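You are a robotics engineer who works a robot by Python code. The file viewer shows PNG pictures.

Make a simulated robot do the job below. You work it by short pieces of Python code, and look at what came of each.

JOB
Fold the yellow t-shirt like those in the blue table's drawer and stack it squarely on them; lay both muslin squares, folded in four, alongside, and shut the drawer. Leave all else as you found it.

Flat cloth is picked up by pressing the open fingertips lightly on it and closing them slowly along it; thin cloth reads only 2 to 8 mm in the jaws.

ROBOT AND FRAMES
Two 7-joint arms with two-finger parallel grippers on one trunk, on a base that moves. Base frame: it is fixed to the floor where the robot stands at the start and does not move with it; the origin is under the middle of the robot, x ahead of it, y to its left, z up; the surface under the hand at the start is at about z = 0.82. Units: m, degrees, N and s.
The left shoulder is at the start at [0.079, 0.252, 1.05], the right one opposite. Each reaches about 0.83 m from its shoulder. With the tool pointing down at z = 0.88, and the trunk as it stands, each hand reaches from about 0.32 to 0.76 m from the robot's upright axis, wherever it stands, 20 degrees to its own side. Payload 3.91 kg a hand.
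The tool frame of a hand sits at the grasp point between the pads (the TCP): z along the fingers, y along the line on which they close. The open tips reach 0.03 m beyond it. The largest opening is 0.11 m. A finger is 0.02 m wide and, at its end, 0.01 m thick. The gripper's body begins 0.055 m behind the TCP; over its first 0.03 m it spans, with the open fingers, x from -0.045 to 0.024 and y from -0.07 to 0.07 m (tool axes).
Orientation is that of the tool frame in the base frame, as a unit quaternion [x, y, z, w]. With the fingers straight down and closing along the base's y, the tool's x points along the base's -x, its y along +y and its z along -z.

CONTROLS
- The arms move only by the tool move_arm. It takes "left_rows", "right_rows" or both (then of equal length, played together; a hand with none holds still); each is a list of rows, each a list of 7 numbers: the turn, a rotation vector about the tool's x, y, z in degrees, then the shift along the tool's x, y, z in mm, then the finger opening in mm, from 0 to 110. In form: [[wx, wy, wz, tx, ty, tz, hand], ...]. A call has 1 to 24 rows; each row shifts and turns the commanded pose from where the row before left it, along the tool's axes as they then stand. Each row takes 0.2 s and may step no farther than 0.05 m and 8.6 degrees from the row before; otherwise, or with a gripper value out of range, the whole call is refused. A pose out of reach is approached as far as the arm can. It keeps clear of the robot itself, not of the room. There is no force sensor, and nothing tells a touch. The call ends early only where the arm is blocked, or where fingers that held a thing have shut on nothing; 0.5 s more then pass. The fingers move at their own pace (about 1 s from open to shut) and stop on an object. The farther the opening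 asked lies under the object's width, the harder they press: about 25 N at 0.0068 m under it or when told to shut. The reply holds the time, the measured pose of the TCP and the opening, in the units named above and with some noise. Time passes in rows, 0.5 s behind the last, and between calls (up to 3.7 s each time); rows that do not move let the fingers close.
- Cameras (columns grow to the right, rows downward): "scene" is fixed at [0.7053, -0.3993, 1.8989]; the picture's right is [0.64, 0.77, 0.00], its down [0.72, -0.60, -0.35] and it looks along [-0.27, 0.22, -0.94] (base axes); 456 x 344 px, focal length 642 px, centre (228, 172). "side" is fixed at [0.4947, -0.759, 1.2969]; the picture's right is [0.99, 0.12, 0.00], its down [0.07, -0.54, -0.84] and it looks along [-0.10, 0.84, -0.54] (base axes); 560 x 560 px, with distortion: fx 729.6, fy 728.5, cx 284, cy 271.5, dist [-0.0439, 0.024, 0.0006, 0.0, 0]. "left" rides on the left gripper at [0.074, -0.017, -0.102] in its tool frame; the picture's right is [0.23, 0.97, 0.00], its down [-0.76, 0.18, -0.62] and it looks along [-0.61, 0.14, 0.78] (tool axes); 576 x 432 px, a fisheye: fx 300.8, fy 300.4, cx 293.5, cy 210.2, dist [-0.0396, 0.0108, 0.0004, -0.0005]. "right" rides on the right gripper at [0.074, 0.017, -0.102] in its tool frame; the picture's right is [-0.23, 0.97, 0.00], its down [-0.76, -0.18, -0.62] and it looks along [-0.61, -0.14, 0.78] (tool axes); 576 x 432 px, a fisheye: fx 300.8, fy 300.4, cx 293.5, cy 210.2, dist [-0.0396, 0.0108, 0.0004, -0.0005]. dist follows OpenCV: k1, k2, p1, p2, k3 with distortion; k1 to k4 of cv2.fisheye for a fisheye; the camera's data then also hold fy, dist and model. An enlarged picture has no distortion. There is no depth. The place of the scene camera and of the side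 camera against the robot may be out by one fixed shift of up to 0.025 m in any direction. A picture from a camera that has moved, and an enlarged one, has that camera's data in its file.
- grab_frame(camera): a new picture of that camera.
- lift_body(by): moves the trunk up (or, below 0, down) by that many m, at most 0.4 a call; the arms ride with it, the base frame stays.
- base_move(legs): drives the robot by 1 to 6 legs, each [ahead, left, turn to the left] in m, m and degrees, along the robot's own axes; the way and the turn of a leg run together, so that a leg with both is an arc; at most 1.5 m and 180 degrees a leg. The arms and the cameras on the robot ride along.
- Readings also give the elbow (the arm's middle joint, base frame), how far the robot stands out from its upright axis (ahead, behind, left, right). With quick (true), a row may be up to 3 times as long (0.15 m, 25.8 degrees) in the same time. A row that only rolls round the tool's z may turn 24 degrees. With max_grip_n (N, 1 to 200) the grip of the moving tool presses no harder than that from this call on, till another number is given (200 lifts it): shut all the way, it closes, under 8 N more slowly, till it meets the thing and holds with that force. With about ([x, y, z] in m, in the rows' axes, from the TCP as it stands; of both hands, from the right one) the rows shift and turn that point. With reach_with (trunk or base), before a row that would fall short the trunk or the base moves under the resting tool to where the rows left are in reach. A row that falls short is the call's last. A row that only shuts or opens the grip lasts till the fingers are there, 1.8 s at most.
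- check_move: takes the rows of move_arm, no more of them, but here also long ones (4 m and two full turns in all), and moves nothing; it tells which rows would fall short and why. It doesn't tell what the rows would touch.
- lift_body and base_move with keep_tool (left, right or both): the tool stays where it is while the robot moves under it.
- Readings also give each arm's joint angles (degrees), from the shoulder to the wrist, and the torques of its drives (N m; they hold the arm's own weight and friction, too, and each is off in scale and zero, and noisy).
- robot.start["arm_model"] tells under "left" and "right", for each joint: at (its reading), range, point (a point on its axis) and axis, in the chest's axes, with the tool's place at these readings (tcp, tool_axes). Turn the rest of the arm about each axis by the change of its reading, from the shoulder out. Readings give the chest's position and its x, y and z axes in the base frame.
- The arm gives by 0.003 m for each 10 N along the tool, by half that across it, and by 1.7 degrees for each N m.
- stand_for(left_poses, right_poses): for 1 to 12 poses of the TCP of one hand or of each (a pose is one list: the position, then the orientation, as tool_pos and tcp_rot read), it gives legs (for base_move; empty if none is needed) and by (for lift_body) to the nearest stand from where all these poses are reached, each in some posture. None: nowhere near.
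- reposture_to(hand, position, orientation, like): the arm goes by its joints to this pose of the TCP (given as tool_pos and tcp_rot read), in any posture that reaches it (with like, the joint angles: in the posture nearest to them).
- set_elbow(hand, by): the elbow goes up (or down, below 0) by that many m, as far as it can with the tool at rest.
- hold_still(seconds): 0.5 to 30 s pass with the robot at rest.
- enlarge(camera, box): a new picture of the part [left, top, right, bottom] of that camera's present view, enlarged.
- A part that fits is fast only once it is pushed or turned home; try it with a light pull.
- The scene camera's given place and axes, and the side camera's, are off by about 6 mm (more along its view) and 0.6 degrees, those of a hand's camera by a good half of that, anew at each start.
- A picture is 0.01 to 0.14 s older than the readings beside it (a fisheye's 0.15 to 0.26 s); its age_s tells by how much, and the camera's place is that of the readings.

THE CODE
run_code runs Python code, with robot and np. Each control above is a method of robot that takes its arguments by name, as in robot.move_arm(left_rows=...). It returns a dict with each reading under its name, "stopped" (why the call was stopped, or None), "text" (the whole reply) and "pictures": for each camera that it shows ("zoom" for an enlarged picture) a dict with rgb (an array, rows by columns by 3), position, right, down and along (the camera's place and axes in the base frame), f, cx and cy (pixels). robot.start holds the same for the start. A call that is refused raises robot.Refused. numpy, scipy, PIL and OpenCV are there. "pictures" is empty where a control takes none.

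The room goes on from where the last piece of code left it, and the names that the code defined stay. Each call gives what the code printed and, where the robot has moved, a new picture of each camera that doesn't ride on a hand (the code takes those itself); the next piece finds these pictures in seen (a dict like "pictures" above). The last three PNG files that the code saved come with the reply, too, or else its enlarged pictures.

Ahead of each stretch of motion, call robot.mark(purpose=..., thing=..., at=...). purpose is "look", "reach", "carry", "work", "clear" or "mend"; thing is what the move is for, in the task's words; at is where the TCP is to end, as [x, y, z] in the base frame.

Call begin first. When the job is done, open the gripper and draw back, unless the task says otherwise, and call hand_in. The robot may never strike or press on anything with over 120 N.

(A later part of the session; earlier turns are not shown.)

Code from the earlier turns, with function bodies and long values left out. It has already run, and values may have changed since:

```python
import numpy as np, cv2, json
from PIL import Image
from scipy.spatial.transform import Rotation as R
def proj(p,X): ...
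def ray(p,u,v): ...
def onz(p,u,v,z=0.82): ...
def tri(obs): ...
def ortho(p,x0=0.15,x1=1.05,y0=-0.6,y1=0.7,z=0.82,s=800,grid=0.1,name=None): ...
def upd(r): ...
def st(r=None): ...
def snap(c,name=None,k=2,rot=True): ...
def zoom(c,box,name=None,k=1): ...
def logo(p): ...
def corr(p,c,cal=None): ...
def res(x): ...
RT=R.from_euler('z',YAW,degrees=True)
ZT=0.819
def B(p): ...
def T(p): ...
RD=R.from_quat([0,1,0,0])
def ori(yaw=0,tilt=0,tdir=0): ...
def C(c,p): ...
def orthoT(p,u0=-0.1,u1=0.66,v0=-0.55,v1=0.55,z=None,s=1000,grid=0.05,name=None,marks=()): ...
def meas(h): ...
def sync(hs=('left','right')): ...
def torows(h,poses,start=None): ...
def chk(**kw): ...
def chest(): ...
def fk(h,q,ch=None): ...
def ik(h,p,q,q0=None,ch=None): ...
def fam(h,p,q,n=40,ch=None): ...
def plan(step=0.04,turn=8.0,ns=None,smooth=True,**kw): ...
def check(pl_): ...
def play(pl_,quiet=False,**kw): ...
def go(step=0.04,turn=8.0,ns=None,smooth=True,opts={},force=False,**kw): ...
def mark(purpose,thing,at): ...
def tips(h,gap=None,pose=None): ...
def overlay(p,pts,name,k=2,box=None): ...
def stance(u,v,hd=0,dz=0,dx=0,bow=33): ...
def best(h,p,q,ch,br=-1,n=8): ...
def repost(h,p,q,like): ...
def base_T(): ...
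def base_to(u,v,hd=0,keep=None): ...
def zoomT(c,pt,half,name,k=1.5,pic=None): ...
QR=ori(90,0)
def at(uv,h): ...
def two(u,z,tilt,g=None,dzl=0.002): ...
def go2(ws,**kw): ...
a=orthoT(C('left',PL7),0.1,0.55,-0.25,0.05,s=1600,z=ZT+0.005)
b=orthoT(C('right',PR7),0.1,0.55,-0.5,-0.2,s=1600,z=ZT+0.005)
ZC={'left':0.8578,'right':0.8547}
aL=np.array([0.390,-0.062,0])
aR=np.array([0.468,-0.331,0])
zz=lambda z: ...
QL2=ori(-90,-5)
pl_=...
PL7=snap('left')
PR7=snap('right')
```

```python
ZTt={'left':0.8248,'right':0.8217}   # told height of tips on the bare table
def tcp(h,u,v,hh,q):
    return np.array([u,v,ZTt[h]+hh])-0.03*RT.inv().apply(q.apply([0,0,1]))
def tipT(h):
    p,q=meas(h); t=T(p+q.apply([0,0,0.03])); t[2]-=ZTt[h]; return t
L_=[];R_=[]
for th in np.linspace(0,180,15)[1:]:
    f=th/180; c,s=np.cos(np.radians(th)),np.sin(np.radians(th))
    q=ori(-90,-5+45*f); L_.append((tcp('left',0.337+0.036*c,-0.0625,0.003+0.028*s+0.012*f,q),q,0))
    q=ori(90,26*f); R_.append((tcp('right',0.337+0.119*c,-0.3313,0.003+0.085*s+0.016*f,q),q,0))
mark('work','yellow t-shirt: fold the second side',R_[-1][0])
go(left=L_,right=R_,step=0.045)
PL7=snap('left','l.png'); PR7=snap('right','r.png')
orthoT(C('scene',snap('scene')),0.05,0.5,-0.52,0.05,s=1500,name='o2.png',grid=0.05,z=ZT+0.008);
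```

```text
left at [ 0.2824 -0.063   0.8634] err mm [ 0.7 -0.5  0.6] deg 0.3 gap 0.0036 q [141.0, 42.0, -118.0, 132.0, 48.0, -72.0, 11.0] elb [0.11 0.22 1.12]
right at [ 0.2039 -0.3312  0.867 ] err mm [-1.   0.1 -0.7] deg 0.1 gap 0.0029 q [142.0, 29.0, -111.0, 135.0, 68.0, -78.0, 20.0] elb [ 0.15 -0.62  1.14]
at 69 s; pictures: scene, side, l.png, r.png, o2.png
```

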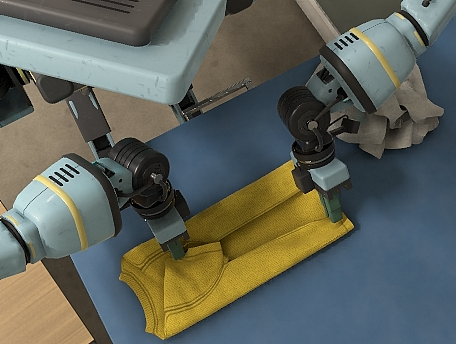

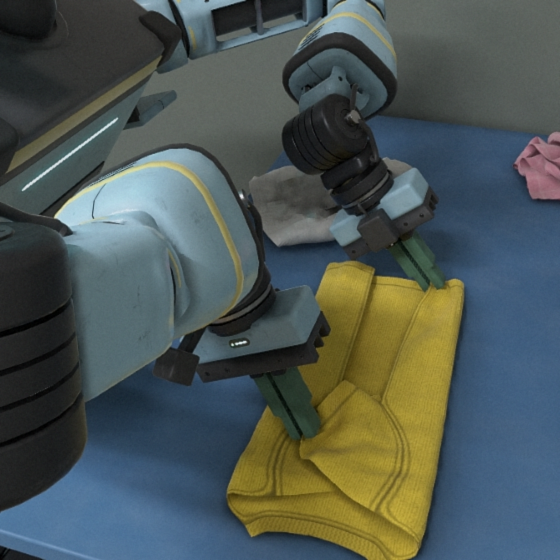

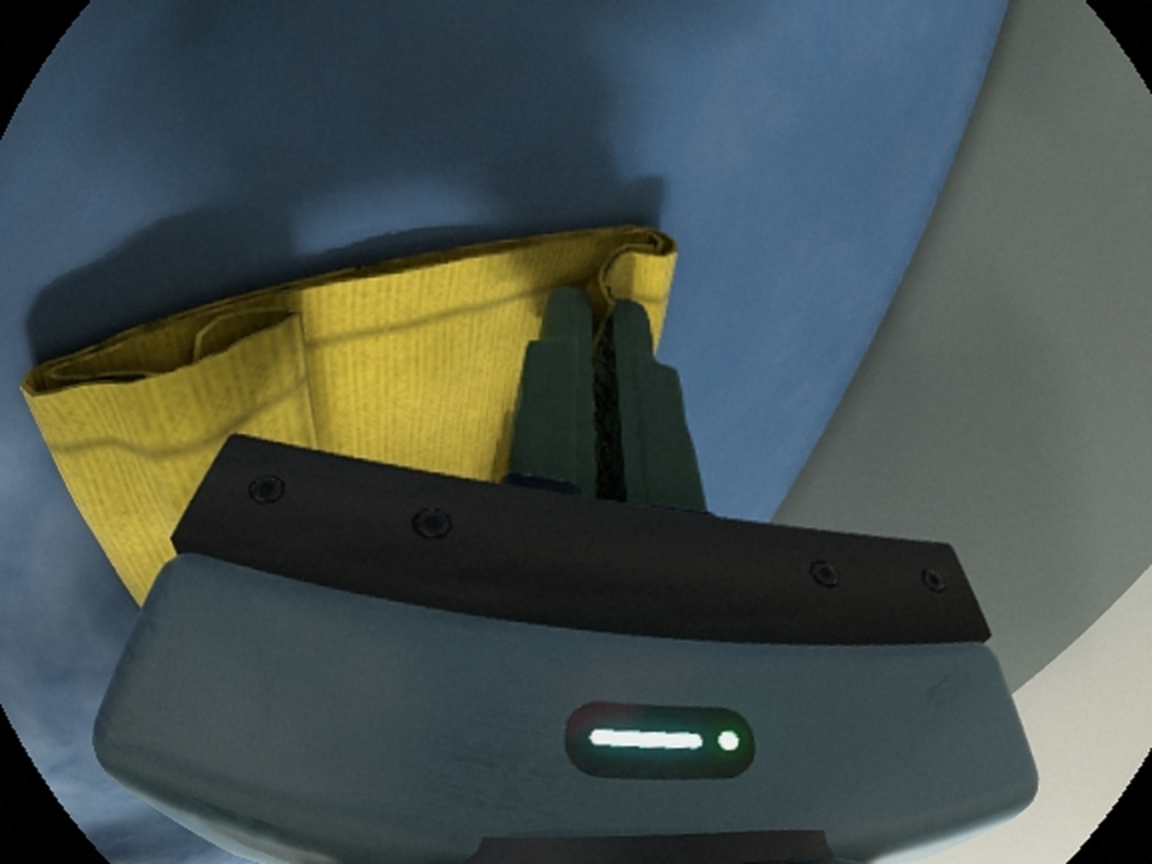

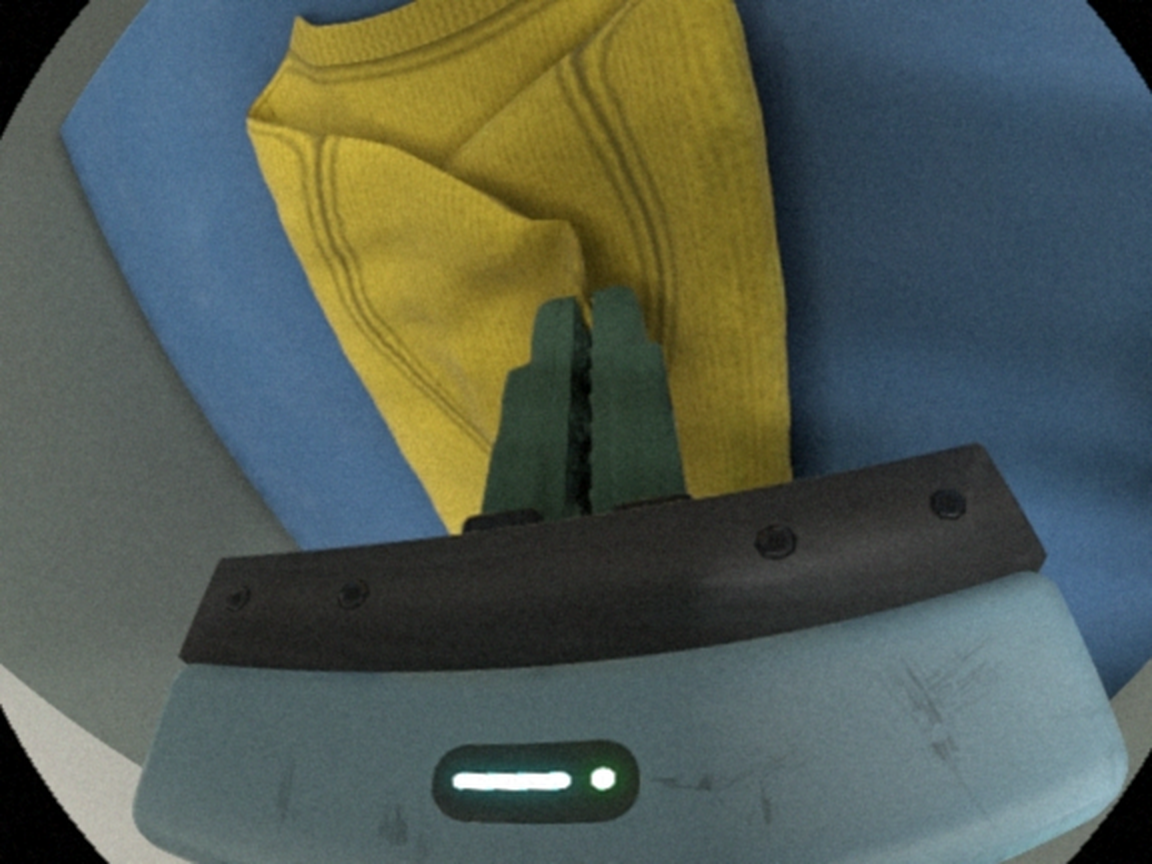

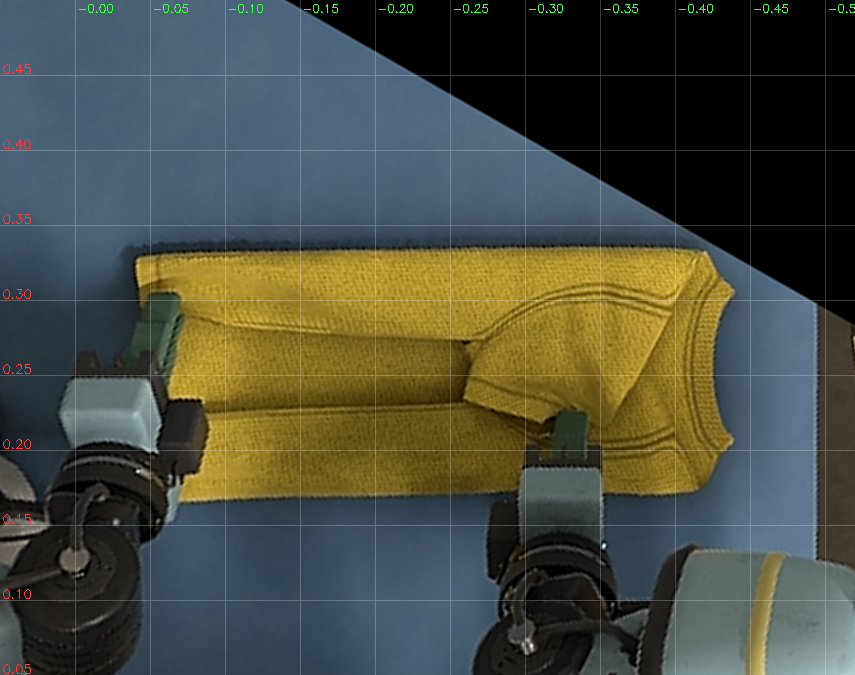

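```python
qL=ori(-90,40); qR=ori(90,26)
mark('clear','yellow t-shirt',[0.28,-0.08,0.94])
go(step=[0.02,0.012,0.03],ns=[2,2,2],
   left=[(tcp('left',0.300,-0.0625,0.018,qL),qL,16),(tcp('left',0.280,-0.0625,0.028,qL),qL,16),(tcp('left',0.29,-0.075,0.075,ori(-80,28)),ori(-80,28),30)],
   right=[(tcp('right',0.217,-0.3313,0.021,qR),qR,16),(tcp('right',0.200,-0.3313,0.032,ori(90,20)),ori(90,20),16),(tcp('right',0.195,-0.345,0.075,ori(80,16)),ori(80,16),30)])
PL7=snap('left','l.png'); PR7=snap('right','r.png')
orthoT(C('scene',snap('scene')),0.05,0.5,-0.52,0.05,s=1500,name='o2.png',grid=0.05,z=ZT+0.008);
```

```text
left at [ 0.2764 -0.0741  0.9274] err mm [0.5 0.9 1.1] deg 0.2 gap 0.0299 q [149.0, 41.0, -110.0, 126.0, 75.0, -74.0, 7.0] elb [0.1  0.22 1.16]
right at [ 0.1863 -0.3449  0.9255] err mm [-0.4  0.1 -0. ] deg 0.2 gap 0.0302 q [148.0, 35.0, -103.0, 133.0, 90.0, -79.0, 18.0] elb [ 0.13 -0.65  1.16]
at 71 s; pictures: scene, side, l.png, r.png, o2.png
```

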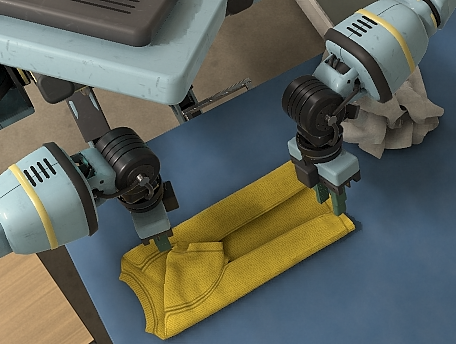

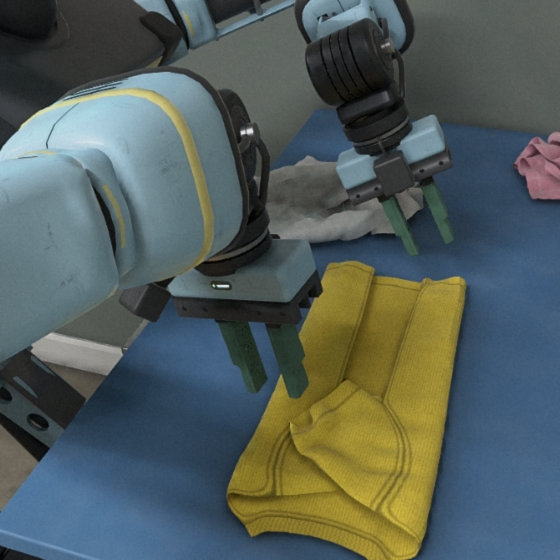

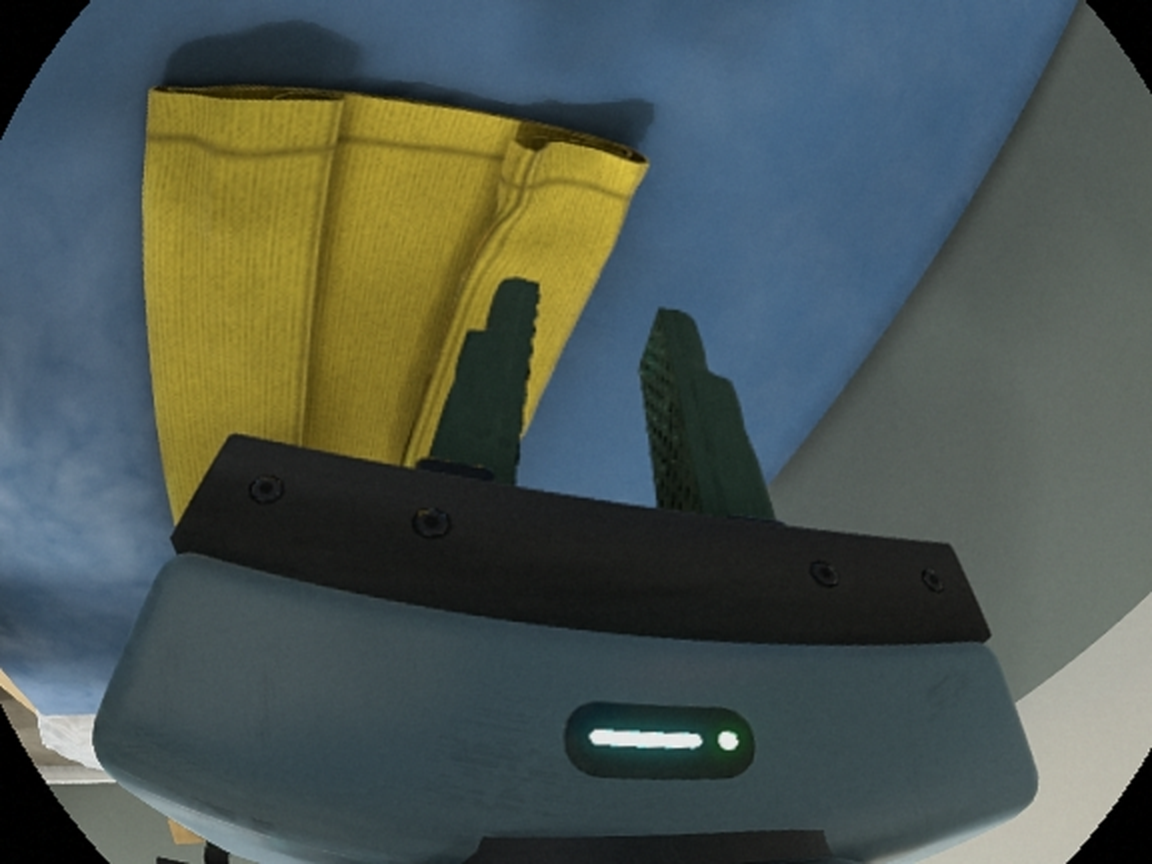

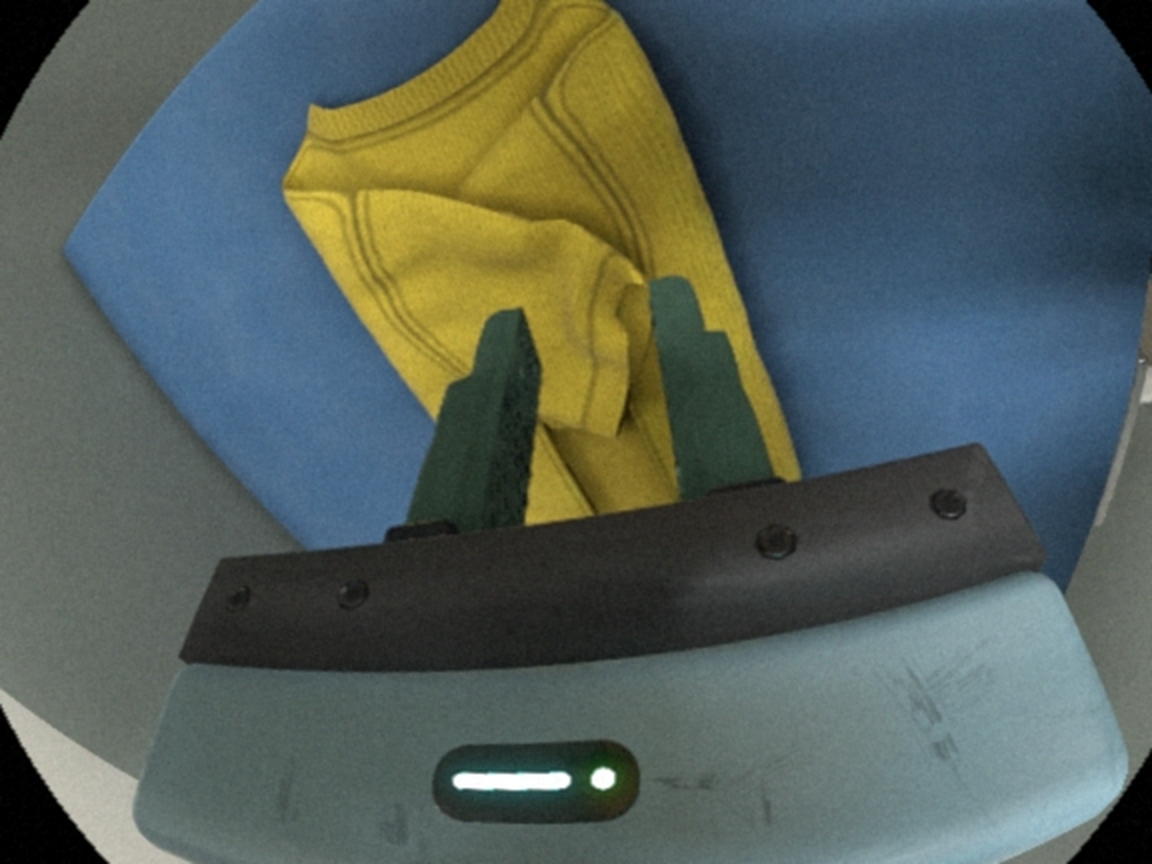

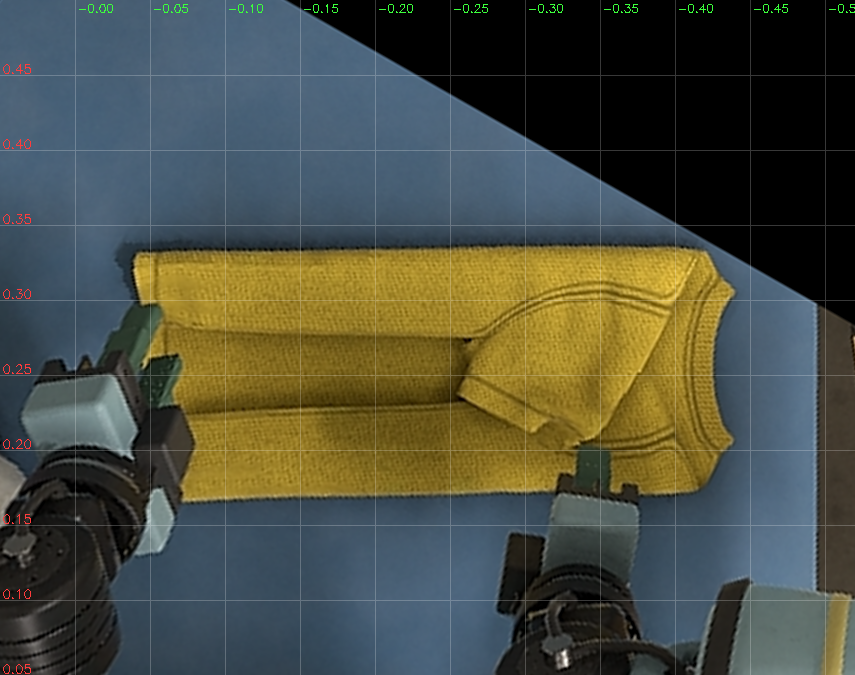

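```python
def ori2(yaw,lu=0,lv=0):
    "tips lean toward +u by lu, then the whole is rolled so that tips lean toward +v by lv"
    return RT*R.from_euler('x',lv,degrees=True)*R.from_euler('y',-lu,degrees=True)*R.from_euler('z',yaw,degrees=True)*RD
print(RT.inv().apply(ori2(0,20,0).apply([0,0,1])),RT.inv().apply(ori2(0,0,20).apply([0,0,1])))
def halfplan(yl,lul,lur,lvend,uF=0.315,uN=0.192):
    L_=[];R_=[]
    for hh in(0.05,0.003):
        q=ori2(yl,lul,6); L_.append((tcp('left',uF,-0.41,hh,q),q,55)); q=ori2(0,lur,6); R_.append((tcp('right',uN,-0.41,hh,q),q,55))
    for th in np.linspace(0,180,9)[1:]:
        f=th/180; c,s=np.cos(np.radians(th)),np.sin(np.radians(th)); lv=6-(6+lvend)*f
        q=ori2(yl,lul,lv); L_.append((tcp('left',uF,-0.238-0.147*c,0.003+0.09*s+0.025*f,q),q,0))
        q=ori2(0,lur,lv); R_.append((tcp('right',uN,-0.238-0.147*c,0.003+0.09*s+0.025*f,q),q,0))
    return L_,R_
for yl,lul,lur,lve in((0,0,20,30),(-179,0,12,30),(0,5,25,25)):
    L_,R_=halfplan(yl,lul,lur,lve)
    print(yl,lul,lur,lve,check(plan(step=0.045,left=L_,right=R_)))
    for i in(1,5,9): print('   ',best('left',L_[i][0],L_[i][1],chest()),best('right',R_[i][0],R_[i][1],chest()))
```

```text
[ 3.42020143e-01  4.59201527e-18 -9.39692621e-01] [-4.00895423e-18  3.42020143e-01 -9.39692621e-01]
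0 0 20 30 left hand would fall short: row 7, 8, 9, 10, 11, 12, 13, 14, 15 (row 7: the arm would meet the robot's body; short by 0.02 m and 6.0 degrees; another posture of the arm reaches the last pose; with reach_with the robot looks for a place from which the rows are in reach)
right hand would fall short: row 22, 23, 24 (row 22: the arm would meet the robot's body; short by 0.018 m and 2.0 degrees; no clear posture reaches the last pose from here; it does with the base 0.0 m ahead and 0.1 to the left; with reach_with the robot looks for a place from which the rows are in reach)
    None None
    (33, [137.0, 16.0, -93.0, 85.0, 108.0, -81.0, 68.0], [0.18, 0.08, 1.13]) (19, [146.0, 7.0, -94.0, 115.0, 94.0, -96.0, 104.0], [0.17, -0.5, 1.18])
    (44, [121.0, 47.0, -88.0, 100.0, 108.0, -67.0, 48.0], [0.1, 0.24, 1.04]) None
-179 0 12 30 left hand would fall short: row 8, 9, 10, 11, 12, 13, 14 (row 8: the arm would meet the robot's body; short by 0.018 m and 8.0 degrees; another posture of the arm reaches the last pose; with reach_with the robot looks for a place from which the rows are in reach)
right hand would fall short: row 22, 23, 24 (row 22: the arm would meet the robot's body; short by 0.018 m and 2.0 degrees; no clear posture reaches the last pose from here; it does with the base 0.071 m ahead and 0.071 to the left and the trunk moved by 0.15; with reach_with the robot looks for a place from which the rows are in reach)
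    None (7, [131.0, 53.0, -101.0, 137.0, 78.0, -76.0, 87.0], [0.09, -0.73, 1.08])
    (33, [137.0, 16.0, -92.0, 85.0, 107.0, -81.0, -111.0], [0.18, 0.08, 1.13]) (22, [147.0, 8.0, -97.0, 110.0, 102.0, -93.0, 99.0], [0.17, -0.5, 1.18])
    (43, [116.0, 47.0, -81.0, 100.0, 105.0, -71.0, -129.0], [0.1, 0.24, 1.02]) None
0 5 25 25 left hand would fall short: row 7, 8, 9, 10, 11, 12, 13, 14 (row 7: the arm would meet the robot's body; short by 0.023 m and 6.0 degrees; another posture of the arm reaches the last pose; with reach_with the robot looks for a place from which the rows are in reach)
right hand would fall short: row 9, 10, 11, 12, 13, 22, 23, 24 (row 9: joint 4 at its end (1 is at the shoulder); short by 0.005 m and 6.0 degrees; no clear posture reaches the last pose from here; it does with the base 0.0 m ahead and 0.1 to the left; it does with the tool turned by [28.0, 0.0, 12.0] degrees about the base axes; with reach_with the robot looks for a place from which the rows are in reach)
    None None
    (30, [140.0, 15.0, -95.0, 89.0, 104.0, -79.0, 72.0], [0.17, 0.08, 1.14]) (16, [154.0, 7.0, -101.0, 119.0, 93.0, -87.0, 108.0], [0.15, -0.5, 1.21])
    (39, [123.0, 47.0, -89.0, 105.0, 100.0, -67.0, 56.0], [0.1, 0.24, 1.05]) None
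at 71 s; pictures: scene, side
```

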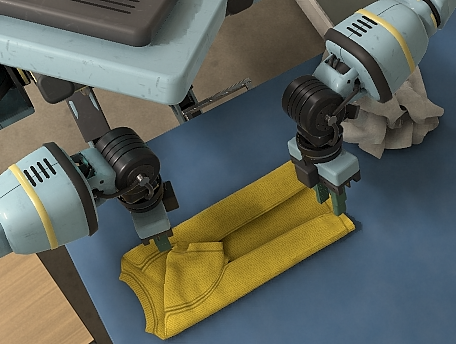

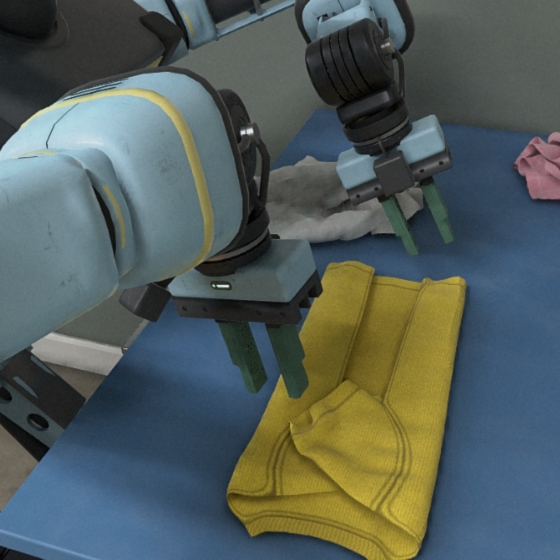

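```python
def one(h,p,q):
    t=robot.check_move(**{h+'_rows':torows(h,[(B(p),q,55)])})['text']; return t[:210]
for v in(-0.30,-0.33,-0.36,-0.39,-0.41):
    q=ori2(0,0,6); p=tcp('left',0.315,v,0.003,q); print('L',v,best('left',p,q,chest()),one('left',p,q))
for v,lv in((-0.2,-25),(-0.16,-25),(-0.12,-25),(-0.09,-25),(-0.09,-10)):
    q=ori2(0,12,lv); p=tcp('right',0.192,v,0.028,q); print('R',v,lv,best('right',p,q,chest()),one('right',p,q))
```

```text
L -0.3 (17, [124.0, -6.0, -93.0, 65.0, 90.0, -94.0, 71.0], [0.19, -0.04, 1.06]) every row is in reach
L -0.33 (11, [124.0, -12.0, -91.0, 58.0, 89.0, -95.0, 69.0], [0.18, -0.08, 1.05]) every row is in reach
L -0.36 (4, [123.0, -19.0, -90.0, 48.0, 88.0, -95.0, 66.0], [0.16, -0.11, 1.05]) left hand would fall short: row 1 (row 1: the arm would meet the robot's body; short by 0.029 m and 8.0 degrees; no clear posture reaches the last pose from here; it does with the base 0.0 m ahead and -0.1 to t
L -0.39 None left hand would fall short: row 1 (row 1: the arm would meet the robot's body; short by 0.044 m and 11.0 degrees; no clear posture reaches the last pose from here; it does with the base 0.0 m ahead and -0.1 to 
L -0.41 None left hand would fall short: row 1 (row 1: the arm would meet the robot's body; short by 0.081 m and 20.0 degrees; no clear posture reaches the last pose from here; it does with the base 0.0 m ahead and -0.1 to 
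R -0.2 -25 (13, [136.0, -8.0, -102.0, 96.0, 95.0, -102.0, 99.0], [0.18, -0.41, 1.12]) right hand would fall short: row 1 (row 1: the arm would meet the other arm; short by 0.015 m and 7.0 degrees; the last pose is in reach with the trunk moved by 0.1 m; with reach_with the robot looks for a plac
R -0.16 -25 (8, [134.0, -15.0, -100.0, 87.0, 94.0, -104.0, 97.0], [0.17, -0.37, 1.1]) right hand would fall short: row 1 (row 1: the arm would meet the other arm; short by 0.044 m and 17.0 degrees; the last pose is in reach with the trunk moved by 0.1 m; with reach_with the robot looks for a pla
R -0.12 -25 (2, [128.0, -21.0, -95.0, 77.0, 87.0, -110.0, 94.0], [0.16, -0.34, 1.07]) right hand would fall short: row 1 (row 1: the arm would meet the other arm; short by 0.076 m and 24.0 degrees; no clear posture reaches the last pose from here; it does with the base 0.071 m ahead and 0.071 to
R -0.09 -25 None right hand would fall short: row 1 (row 1: the arm would meet the other arm; short by 0.102 m and 29.0 degrees; no clear posture reaches the last pose from here; it does with the base 0.071 m ahead and 0.071 to
R -0.09 -10 (6, [129.0, -17.0, -93.0, 83.0, 86.0, -98.0, 98.0], [0.17, -0.36, 1.08]) right hand would fall short: row 1 (row 1: the arm would meet the other arm; short by 0.078 m and 23.0 degrees; the last pose is in reach with the trunk moved by 0.1 m; with reach_with the robot looks for a pla
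at 71 s; pictures: scene, side
```

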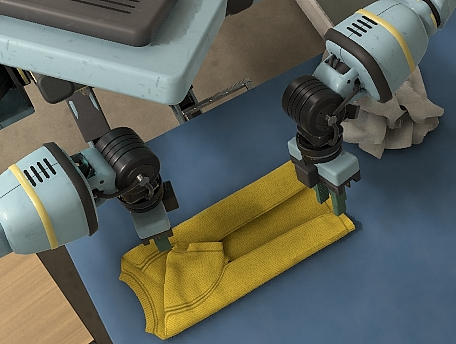

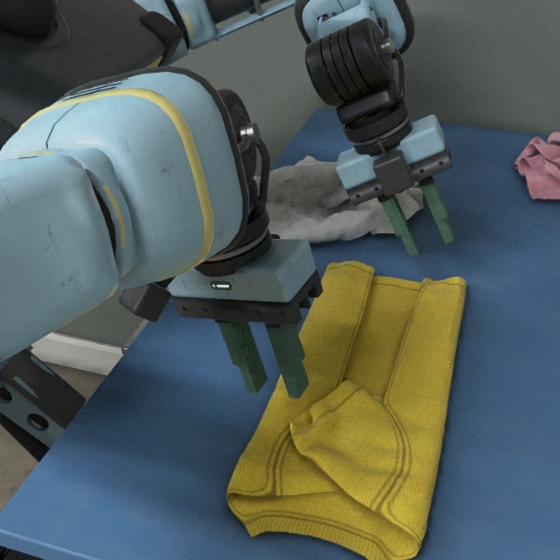

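```python
c0=np.array([0.252,-0.225]); c1=np.array([0.250,-0.24]); rad=0.125
def twistpose(f,hl,hr):
    a=np.radians(90*f); c=c0+(c1-c0)*f; d=np.array([-np.sin(a),np.cos(a)])*(rad+0.001*min(1,f*4))
    ql=ori(-150+90*f); qr=ori(30+90*f)
    return (tcp('left',*(c+d),hl,ql),ql,13),(tcp('right',*(c-d),hr,qr),qr,13)
a,b=twistpose(0,0.03,0.035); a2,b2=twistpose(0,-0.0005,0.0055)
tw=[twistpose(f,-0.0005,0.0055) for f in np.linspace(0,1,17)[1:]]
full=plan(step=[0.04,0.012]+[0.04]*16,left=[a,a2]+[t[0] for t in tw],right=[b,b2]+[t[1] for t in tw]); t=check(full); print(t)
if 'every' in t:
    mark('reach','yellow t-shirt',a2[0])
    go(step=[0.04,0.012],left=[a,a2],right=[b,b2])
    PL7=snap('left','l.png'); PR7=snap('right','r.png')
```

```text
every row is in reach
left at [ 0.2518 -0.1001  0.8563] err mm [-0.2 -0.1  2. ] deg 0.3 gap 0.0119 q [138.0, 33.0, -109.0, 111.0, 98.0, -76.0, -76.0] elb [0.14 0.18 1.12]
right at [ 0.2516 -0.3502  0.8588] err mm [-0.4 -0.2  1.6] deg 0.2 gap 0.0133 q [137.0, 32.0, -107.0, 111.0, 98.0, -77.0, 47.0] elb [ 0.15 -0.64  1.11]
at 74 s; pictures: scene, side, l.png, r.png
```

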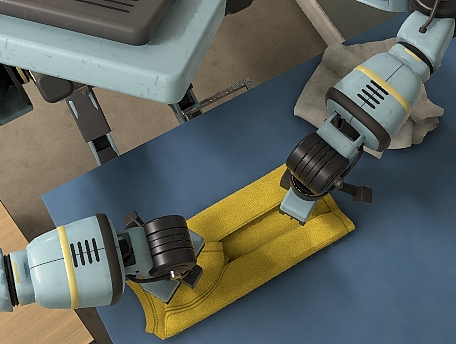

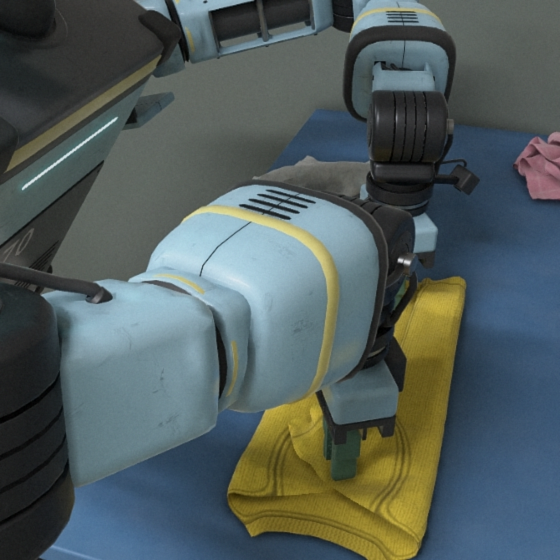

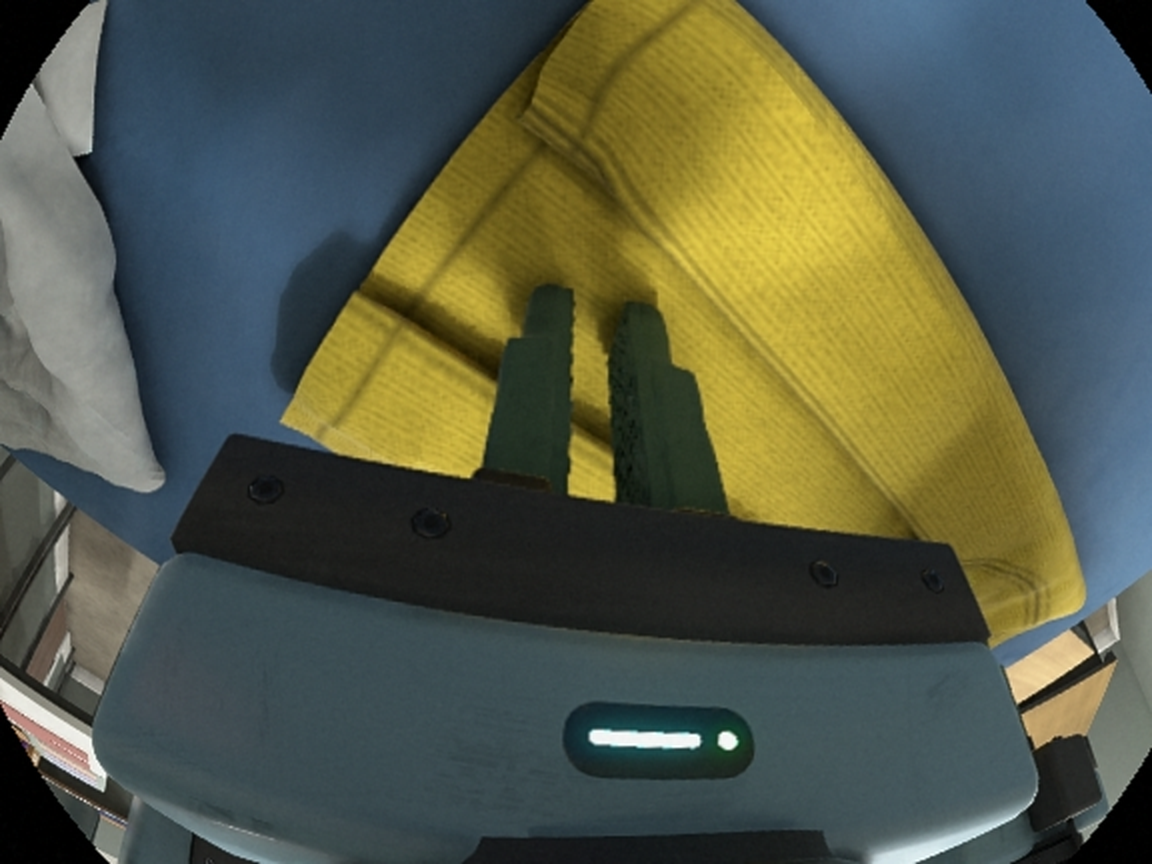

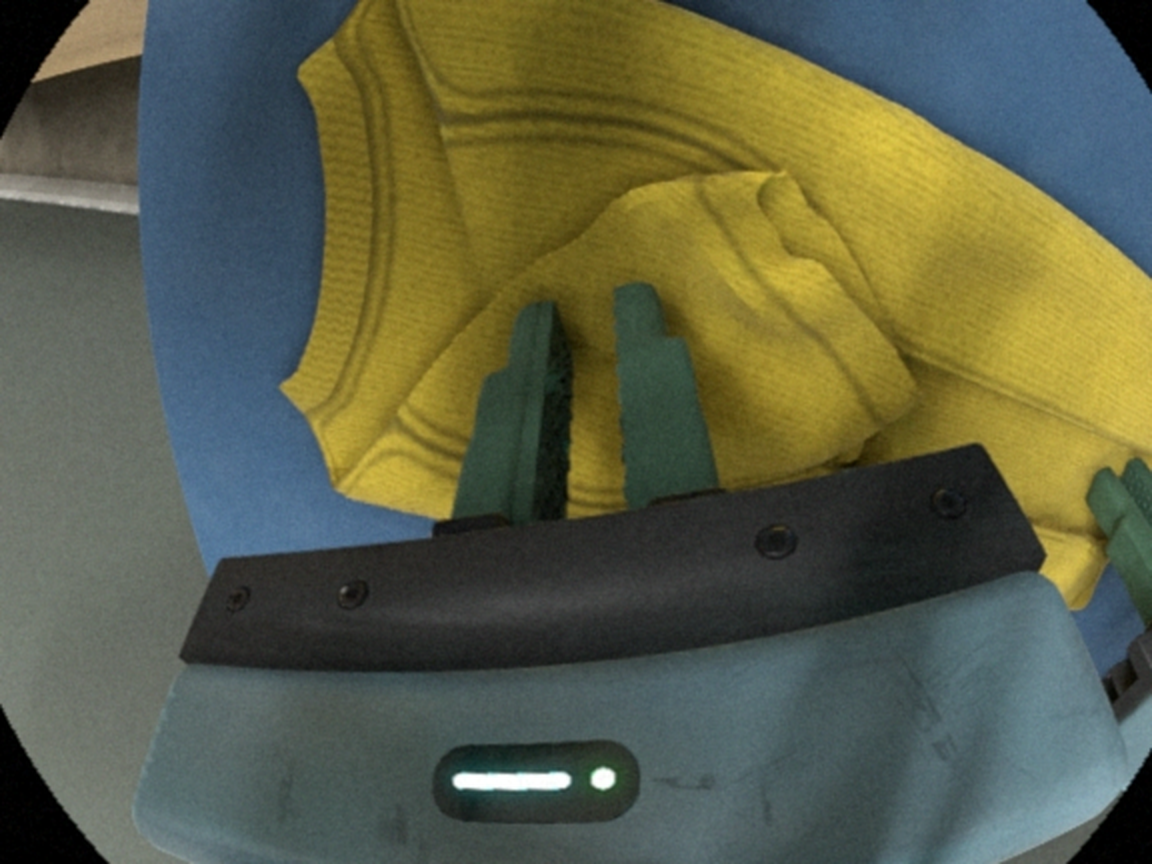

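```python
tw=[twistpose(f,-0.002,0.0045) for f in np.linspace(0,1,19)[1:]]
mark('work','yellow t-shirt: turn it on the table',tw[-1][0][0])
go(step=0.04,left=[t[0] for t in tw[:6]],right=[t[1] for t in tw[:6]])
PL7=snap('left','l.png'); PR7=snap('right','r.png')
```

```text
left at [ 0.1898 -0.1209  0.8556] err mm [ 1.5 -0.   2.8] deg 0.3 gap 0.0122 q [142.0, 32.0, -111.0, 123.0, 98.0, -73.0, -34.0] elb [0.14 0.17 1.13]
right at [ 0.3129 -0.3388  0.8584] err mm [-1.4  0.3  2.2] deg 0.4 gap 0.0133 q [135.0, 26.0, -106.0, 95.0, 100.0, -78.0, 7.0] elb [ 0.17 -0.61  1.1 ]
at 76 s; pictures: scene, side, l.png, r.png
```

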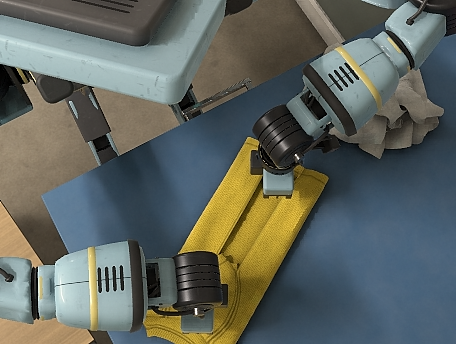

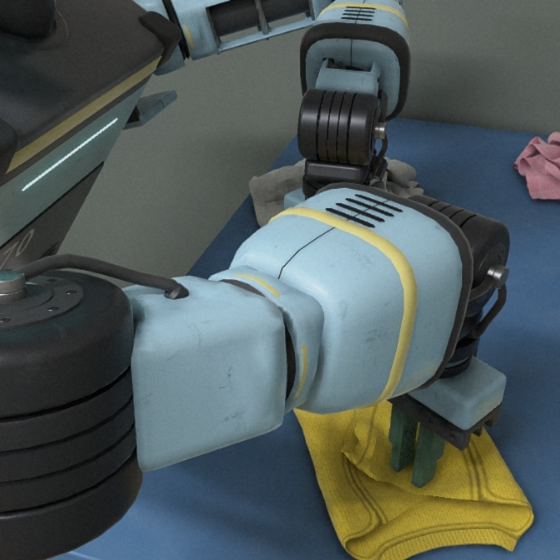

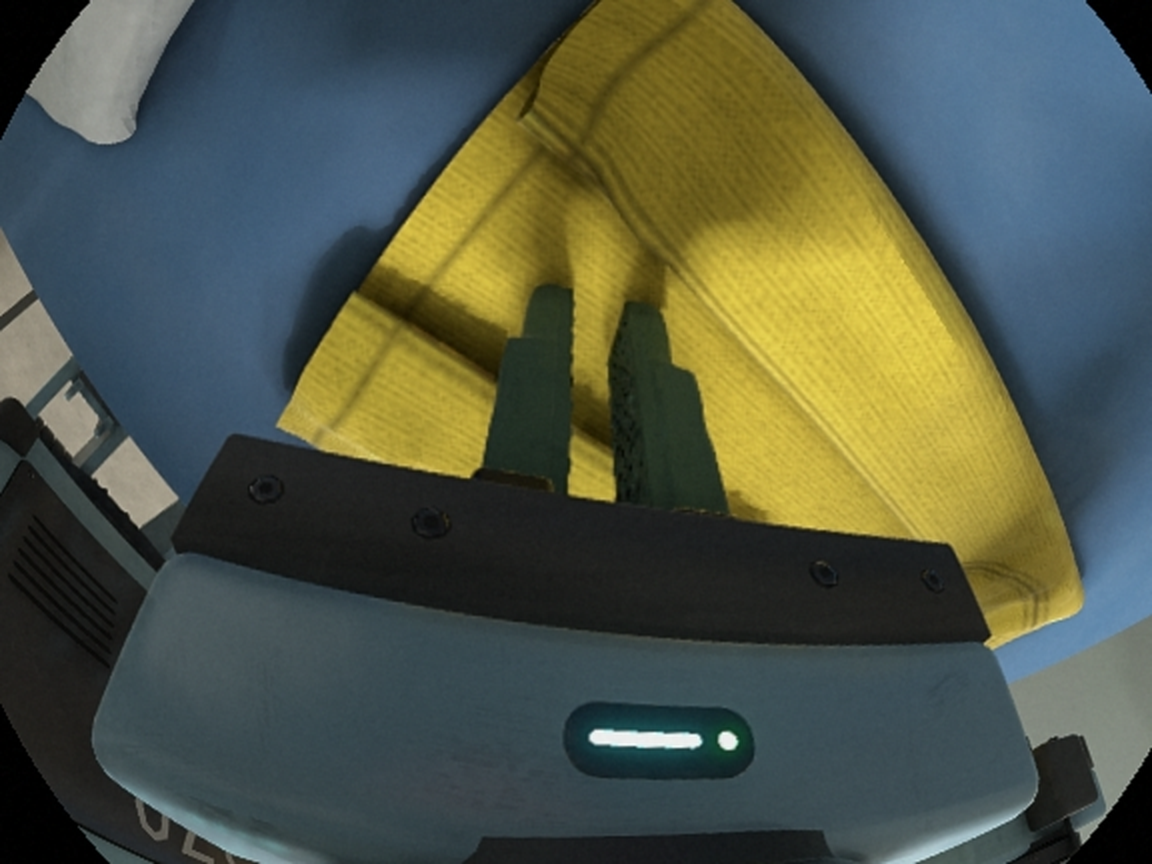

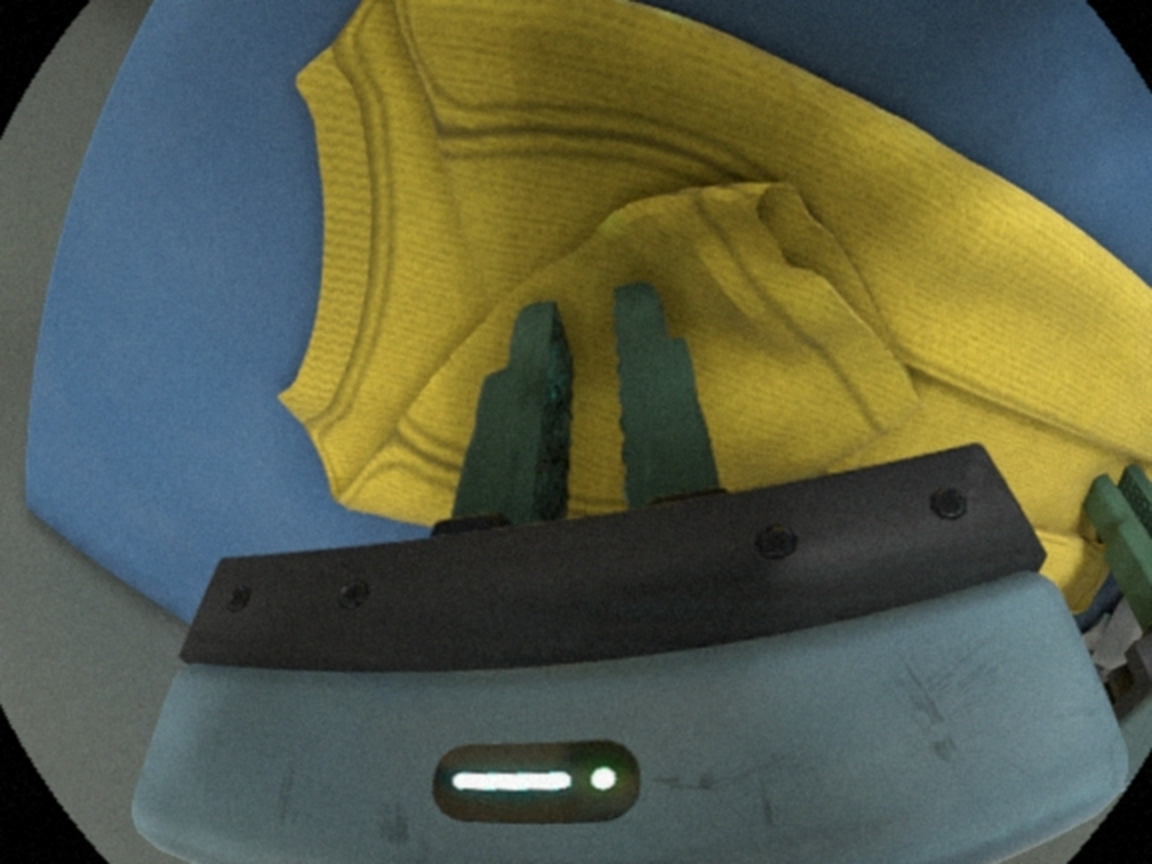

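```python
go(step=0.04,left=[t[0] for t in tw[6:]],right=[t[1] for t in tw[6:]])
def oriS(yaw,lu,lv):
    "lean sideways by lv about the closing line (u), then pitch by lu"
    return RT*R.from_euler('y',-lu,degrees=True)*R.from_euler('x',lv,degrees=True)*R.from_euler('z',yaw,degrees=True)*RD
ql=oriS(-90,0,-10); qr=oriS(90,0,10)
mark('reach','yellow t-shirt: shoulders',tcp('left',0.43,-0.175,0.0,ql))
go(step=[0.02,0.04,0.04],left=[(tcp('left',0.13,-0.236,0.03,ori(-62)),ori(-62),13),(tcp('left',0.25,-0.13,0.07,oriS(-80,0,-6)),oriS(-80,0,-6),35),(tcp('left',0.41,-0.165,0.07,ql),ql,56)],
   right=[(tcp('right',0.375,-0.243,0.035,ori(118)),ori(118),13),(tcp('right',0.395,-0.305,0.07,oriS(100,0,6)),oriS(100,0,6),35),(tcp('right',0.41,-0.315,0.07,qr),qr,56)])
PL7=snap('left'); PR7=snap('right')
a=orthoT(C('left',PL7),0.04,0.52,-0.36,-0.12,s=1600,z=ZT+0.007,grid=0.02); b=orthoT(C('right',PR7),0.04,0.52,-0.36,-0.12,s=1600,z=ZT+0.007,grid=0.02); c=orthoT(C('scene',snap('scene')),0.04,0.52,-0.36,-0.12,s=1600,z=ZT+0.007,grid=0.02)
Image.fromarray(np.hstack([a,b,c])).save('o1.png')
```

```text
left at [ 0.124  -0.2404  0.8554] err mm [ 0.  -0.4  2.6] deg 0.1 gap 0.0122 q [143.0, 9.0, -108.0, 120.0, 100.0, -68.0, 46.0] elb [0.17 0.05 1.15]
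right at [ 0.3757 -0.2412  0.8587] err mm [-0.3 -1.2  2.5] deg 0.2 gap 0.0133 q [129.0, 6.0, -101.0, 66.0, 100.0, -83.0, -61.0] elb [ 0.19 -0.49  1.08]
left at [ 0.4102 -0.1601  0.9249] err mm [ 0.2 -0.3  0.6] deg 0.3 gap 0.0562 q [135.0, 15.0, -100.0, 63.0, 110.0, -82.0, -44.0] elb [0.18 0.08 1.11]
right at [ 0.4093 -0.3201  0.9223] err mm [-0.7  0.1  1.1] deg 0.2 gap 0.0554 q [133.0, 19.0, -96.0, 67.0, 106.0, -83.0, -42.0] elb [ 0.18 -0.56  1.1 ]
at 82 s; pictures: scene, side, o1.png
```

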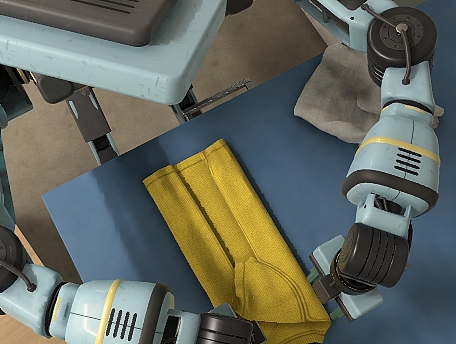

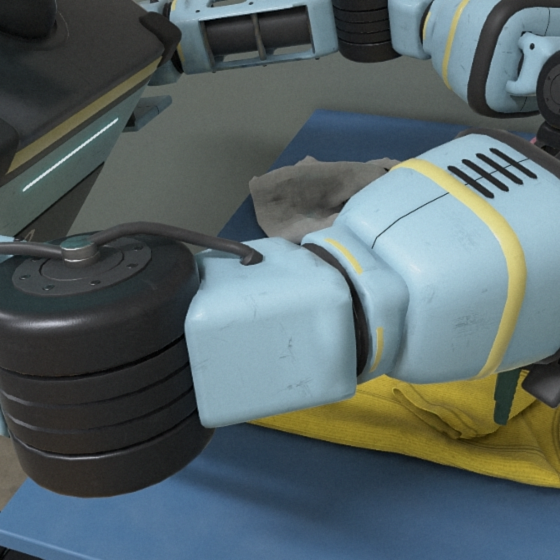

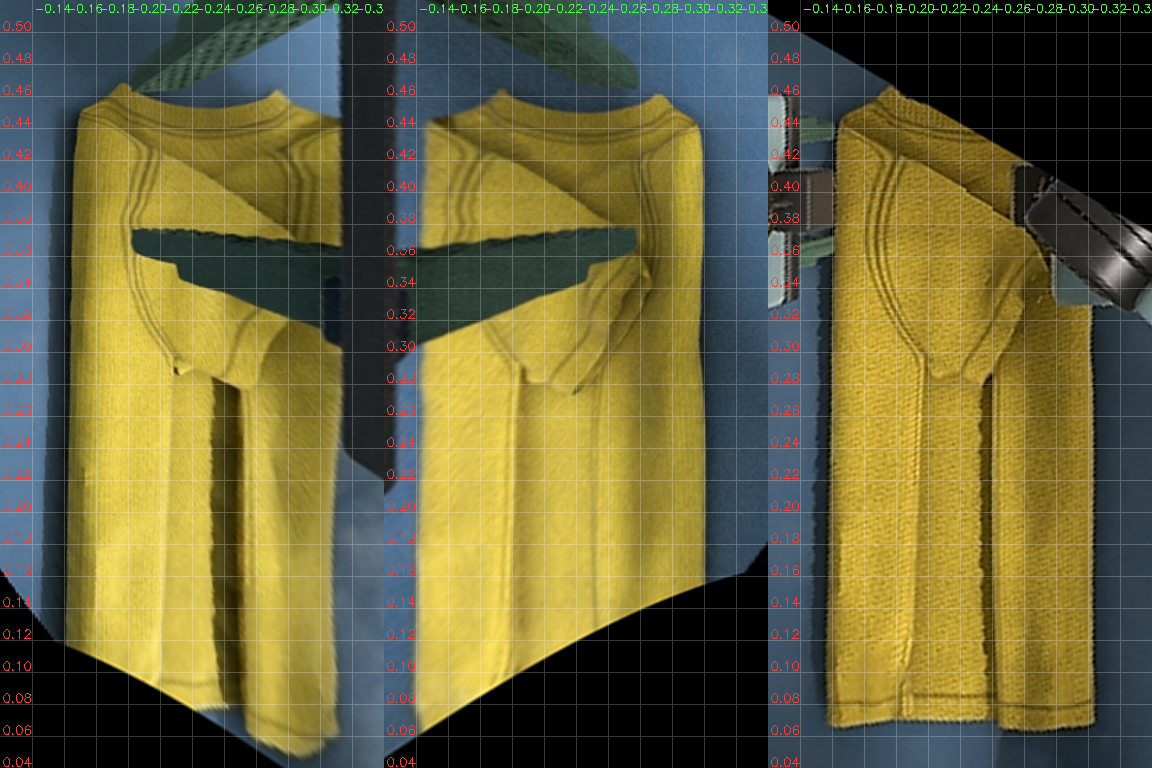

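```python
vl,vr=-0.180,-0.303
ql=oriS(-90,-5.5,-7); qr=oriS(90,-5.5,7)
hp=0.0005
mark('reach','yellow t-shirt: shoulders',tcp('left',0.443,vl,hp,ql))
go(step=[0.03,0.012],left=[(tcp('left',0.443,vl,0.026,ql),ql,54),(tcp('left',0.443,vl,hp+0.0008,ql),ql,54)],right=[(tcp('right',0.443,vr,0.026,qr),qr,54),(tcp('right',0.443,vr,hp+0.0008,qr),qr,54)])
PL7=snap('left','l.png'); PR7=snap('right','r.png')
```

```text
left at [ 0.4452 -0.1769  0.8597] err mm [-0.7 -0.5  4. ] deg 0.3 gap 0.0526 q [126.0, -1.0, -100.0, 33.0, 109.0, -88.0, -57.0] elb [ 0.19 -0.01  1.06]
right at [ 0.4451 -0.3074  0.8564] err mm [-0.8 -0.8  3.8] deg 0.5 gap 0.0558 q [125.0, 5.0, -97.0, 40.0, 105.0, -87.0, -54.0] elb [ 0.2  -0.49  1.06]
at 83 s; pictures: scene, side, l.png, r.png
```

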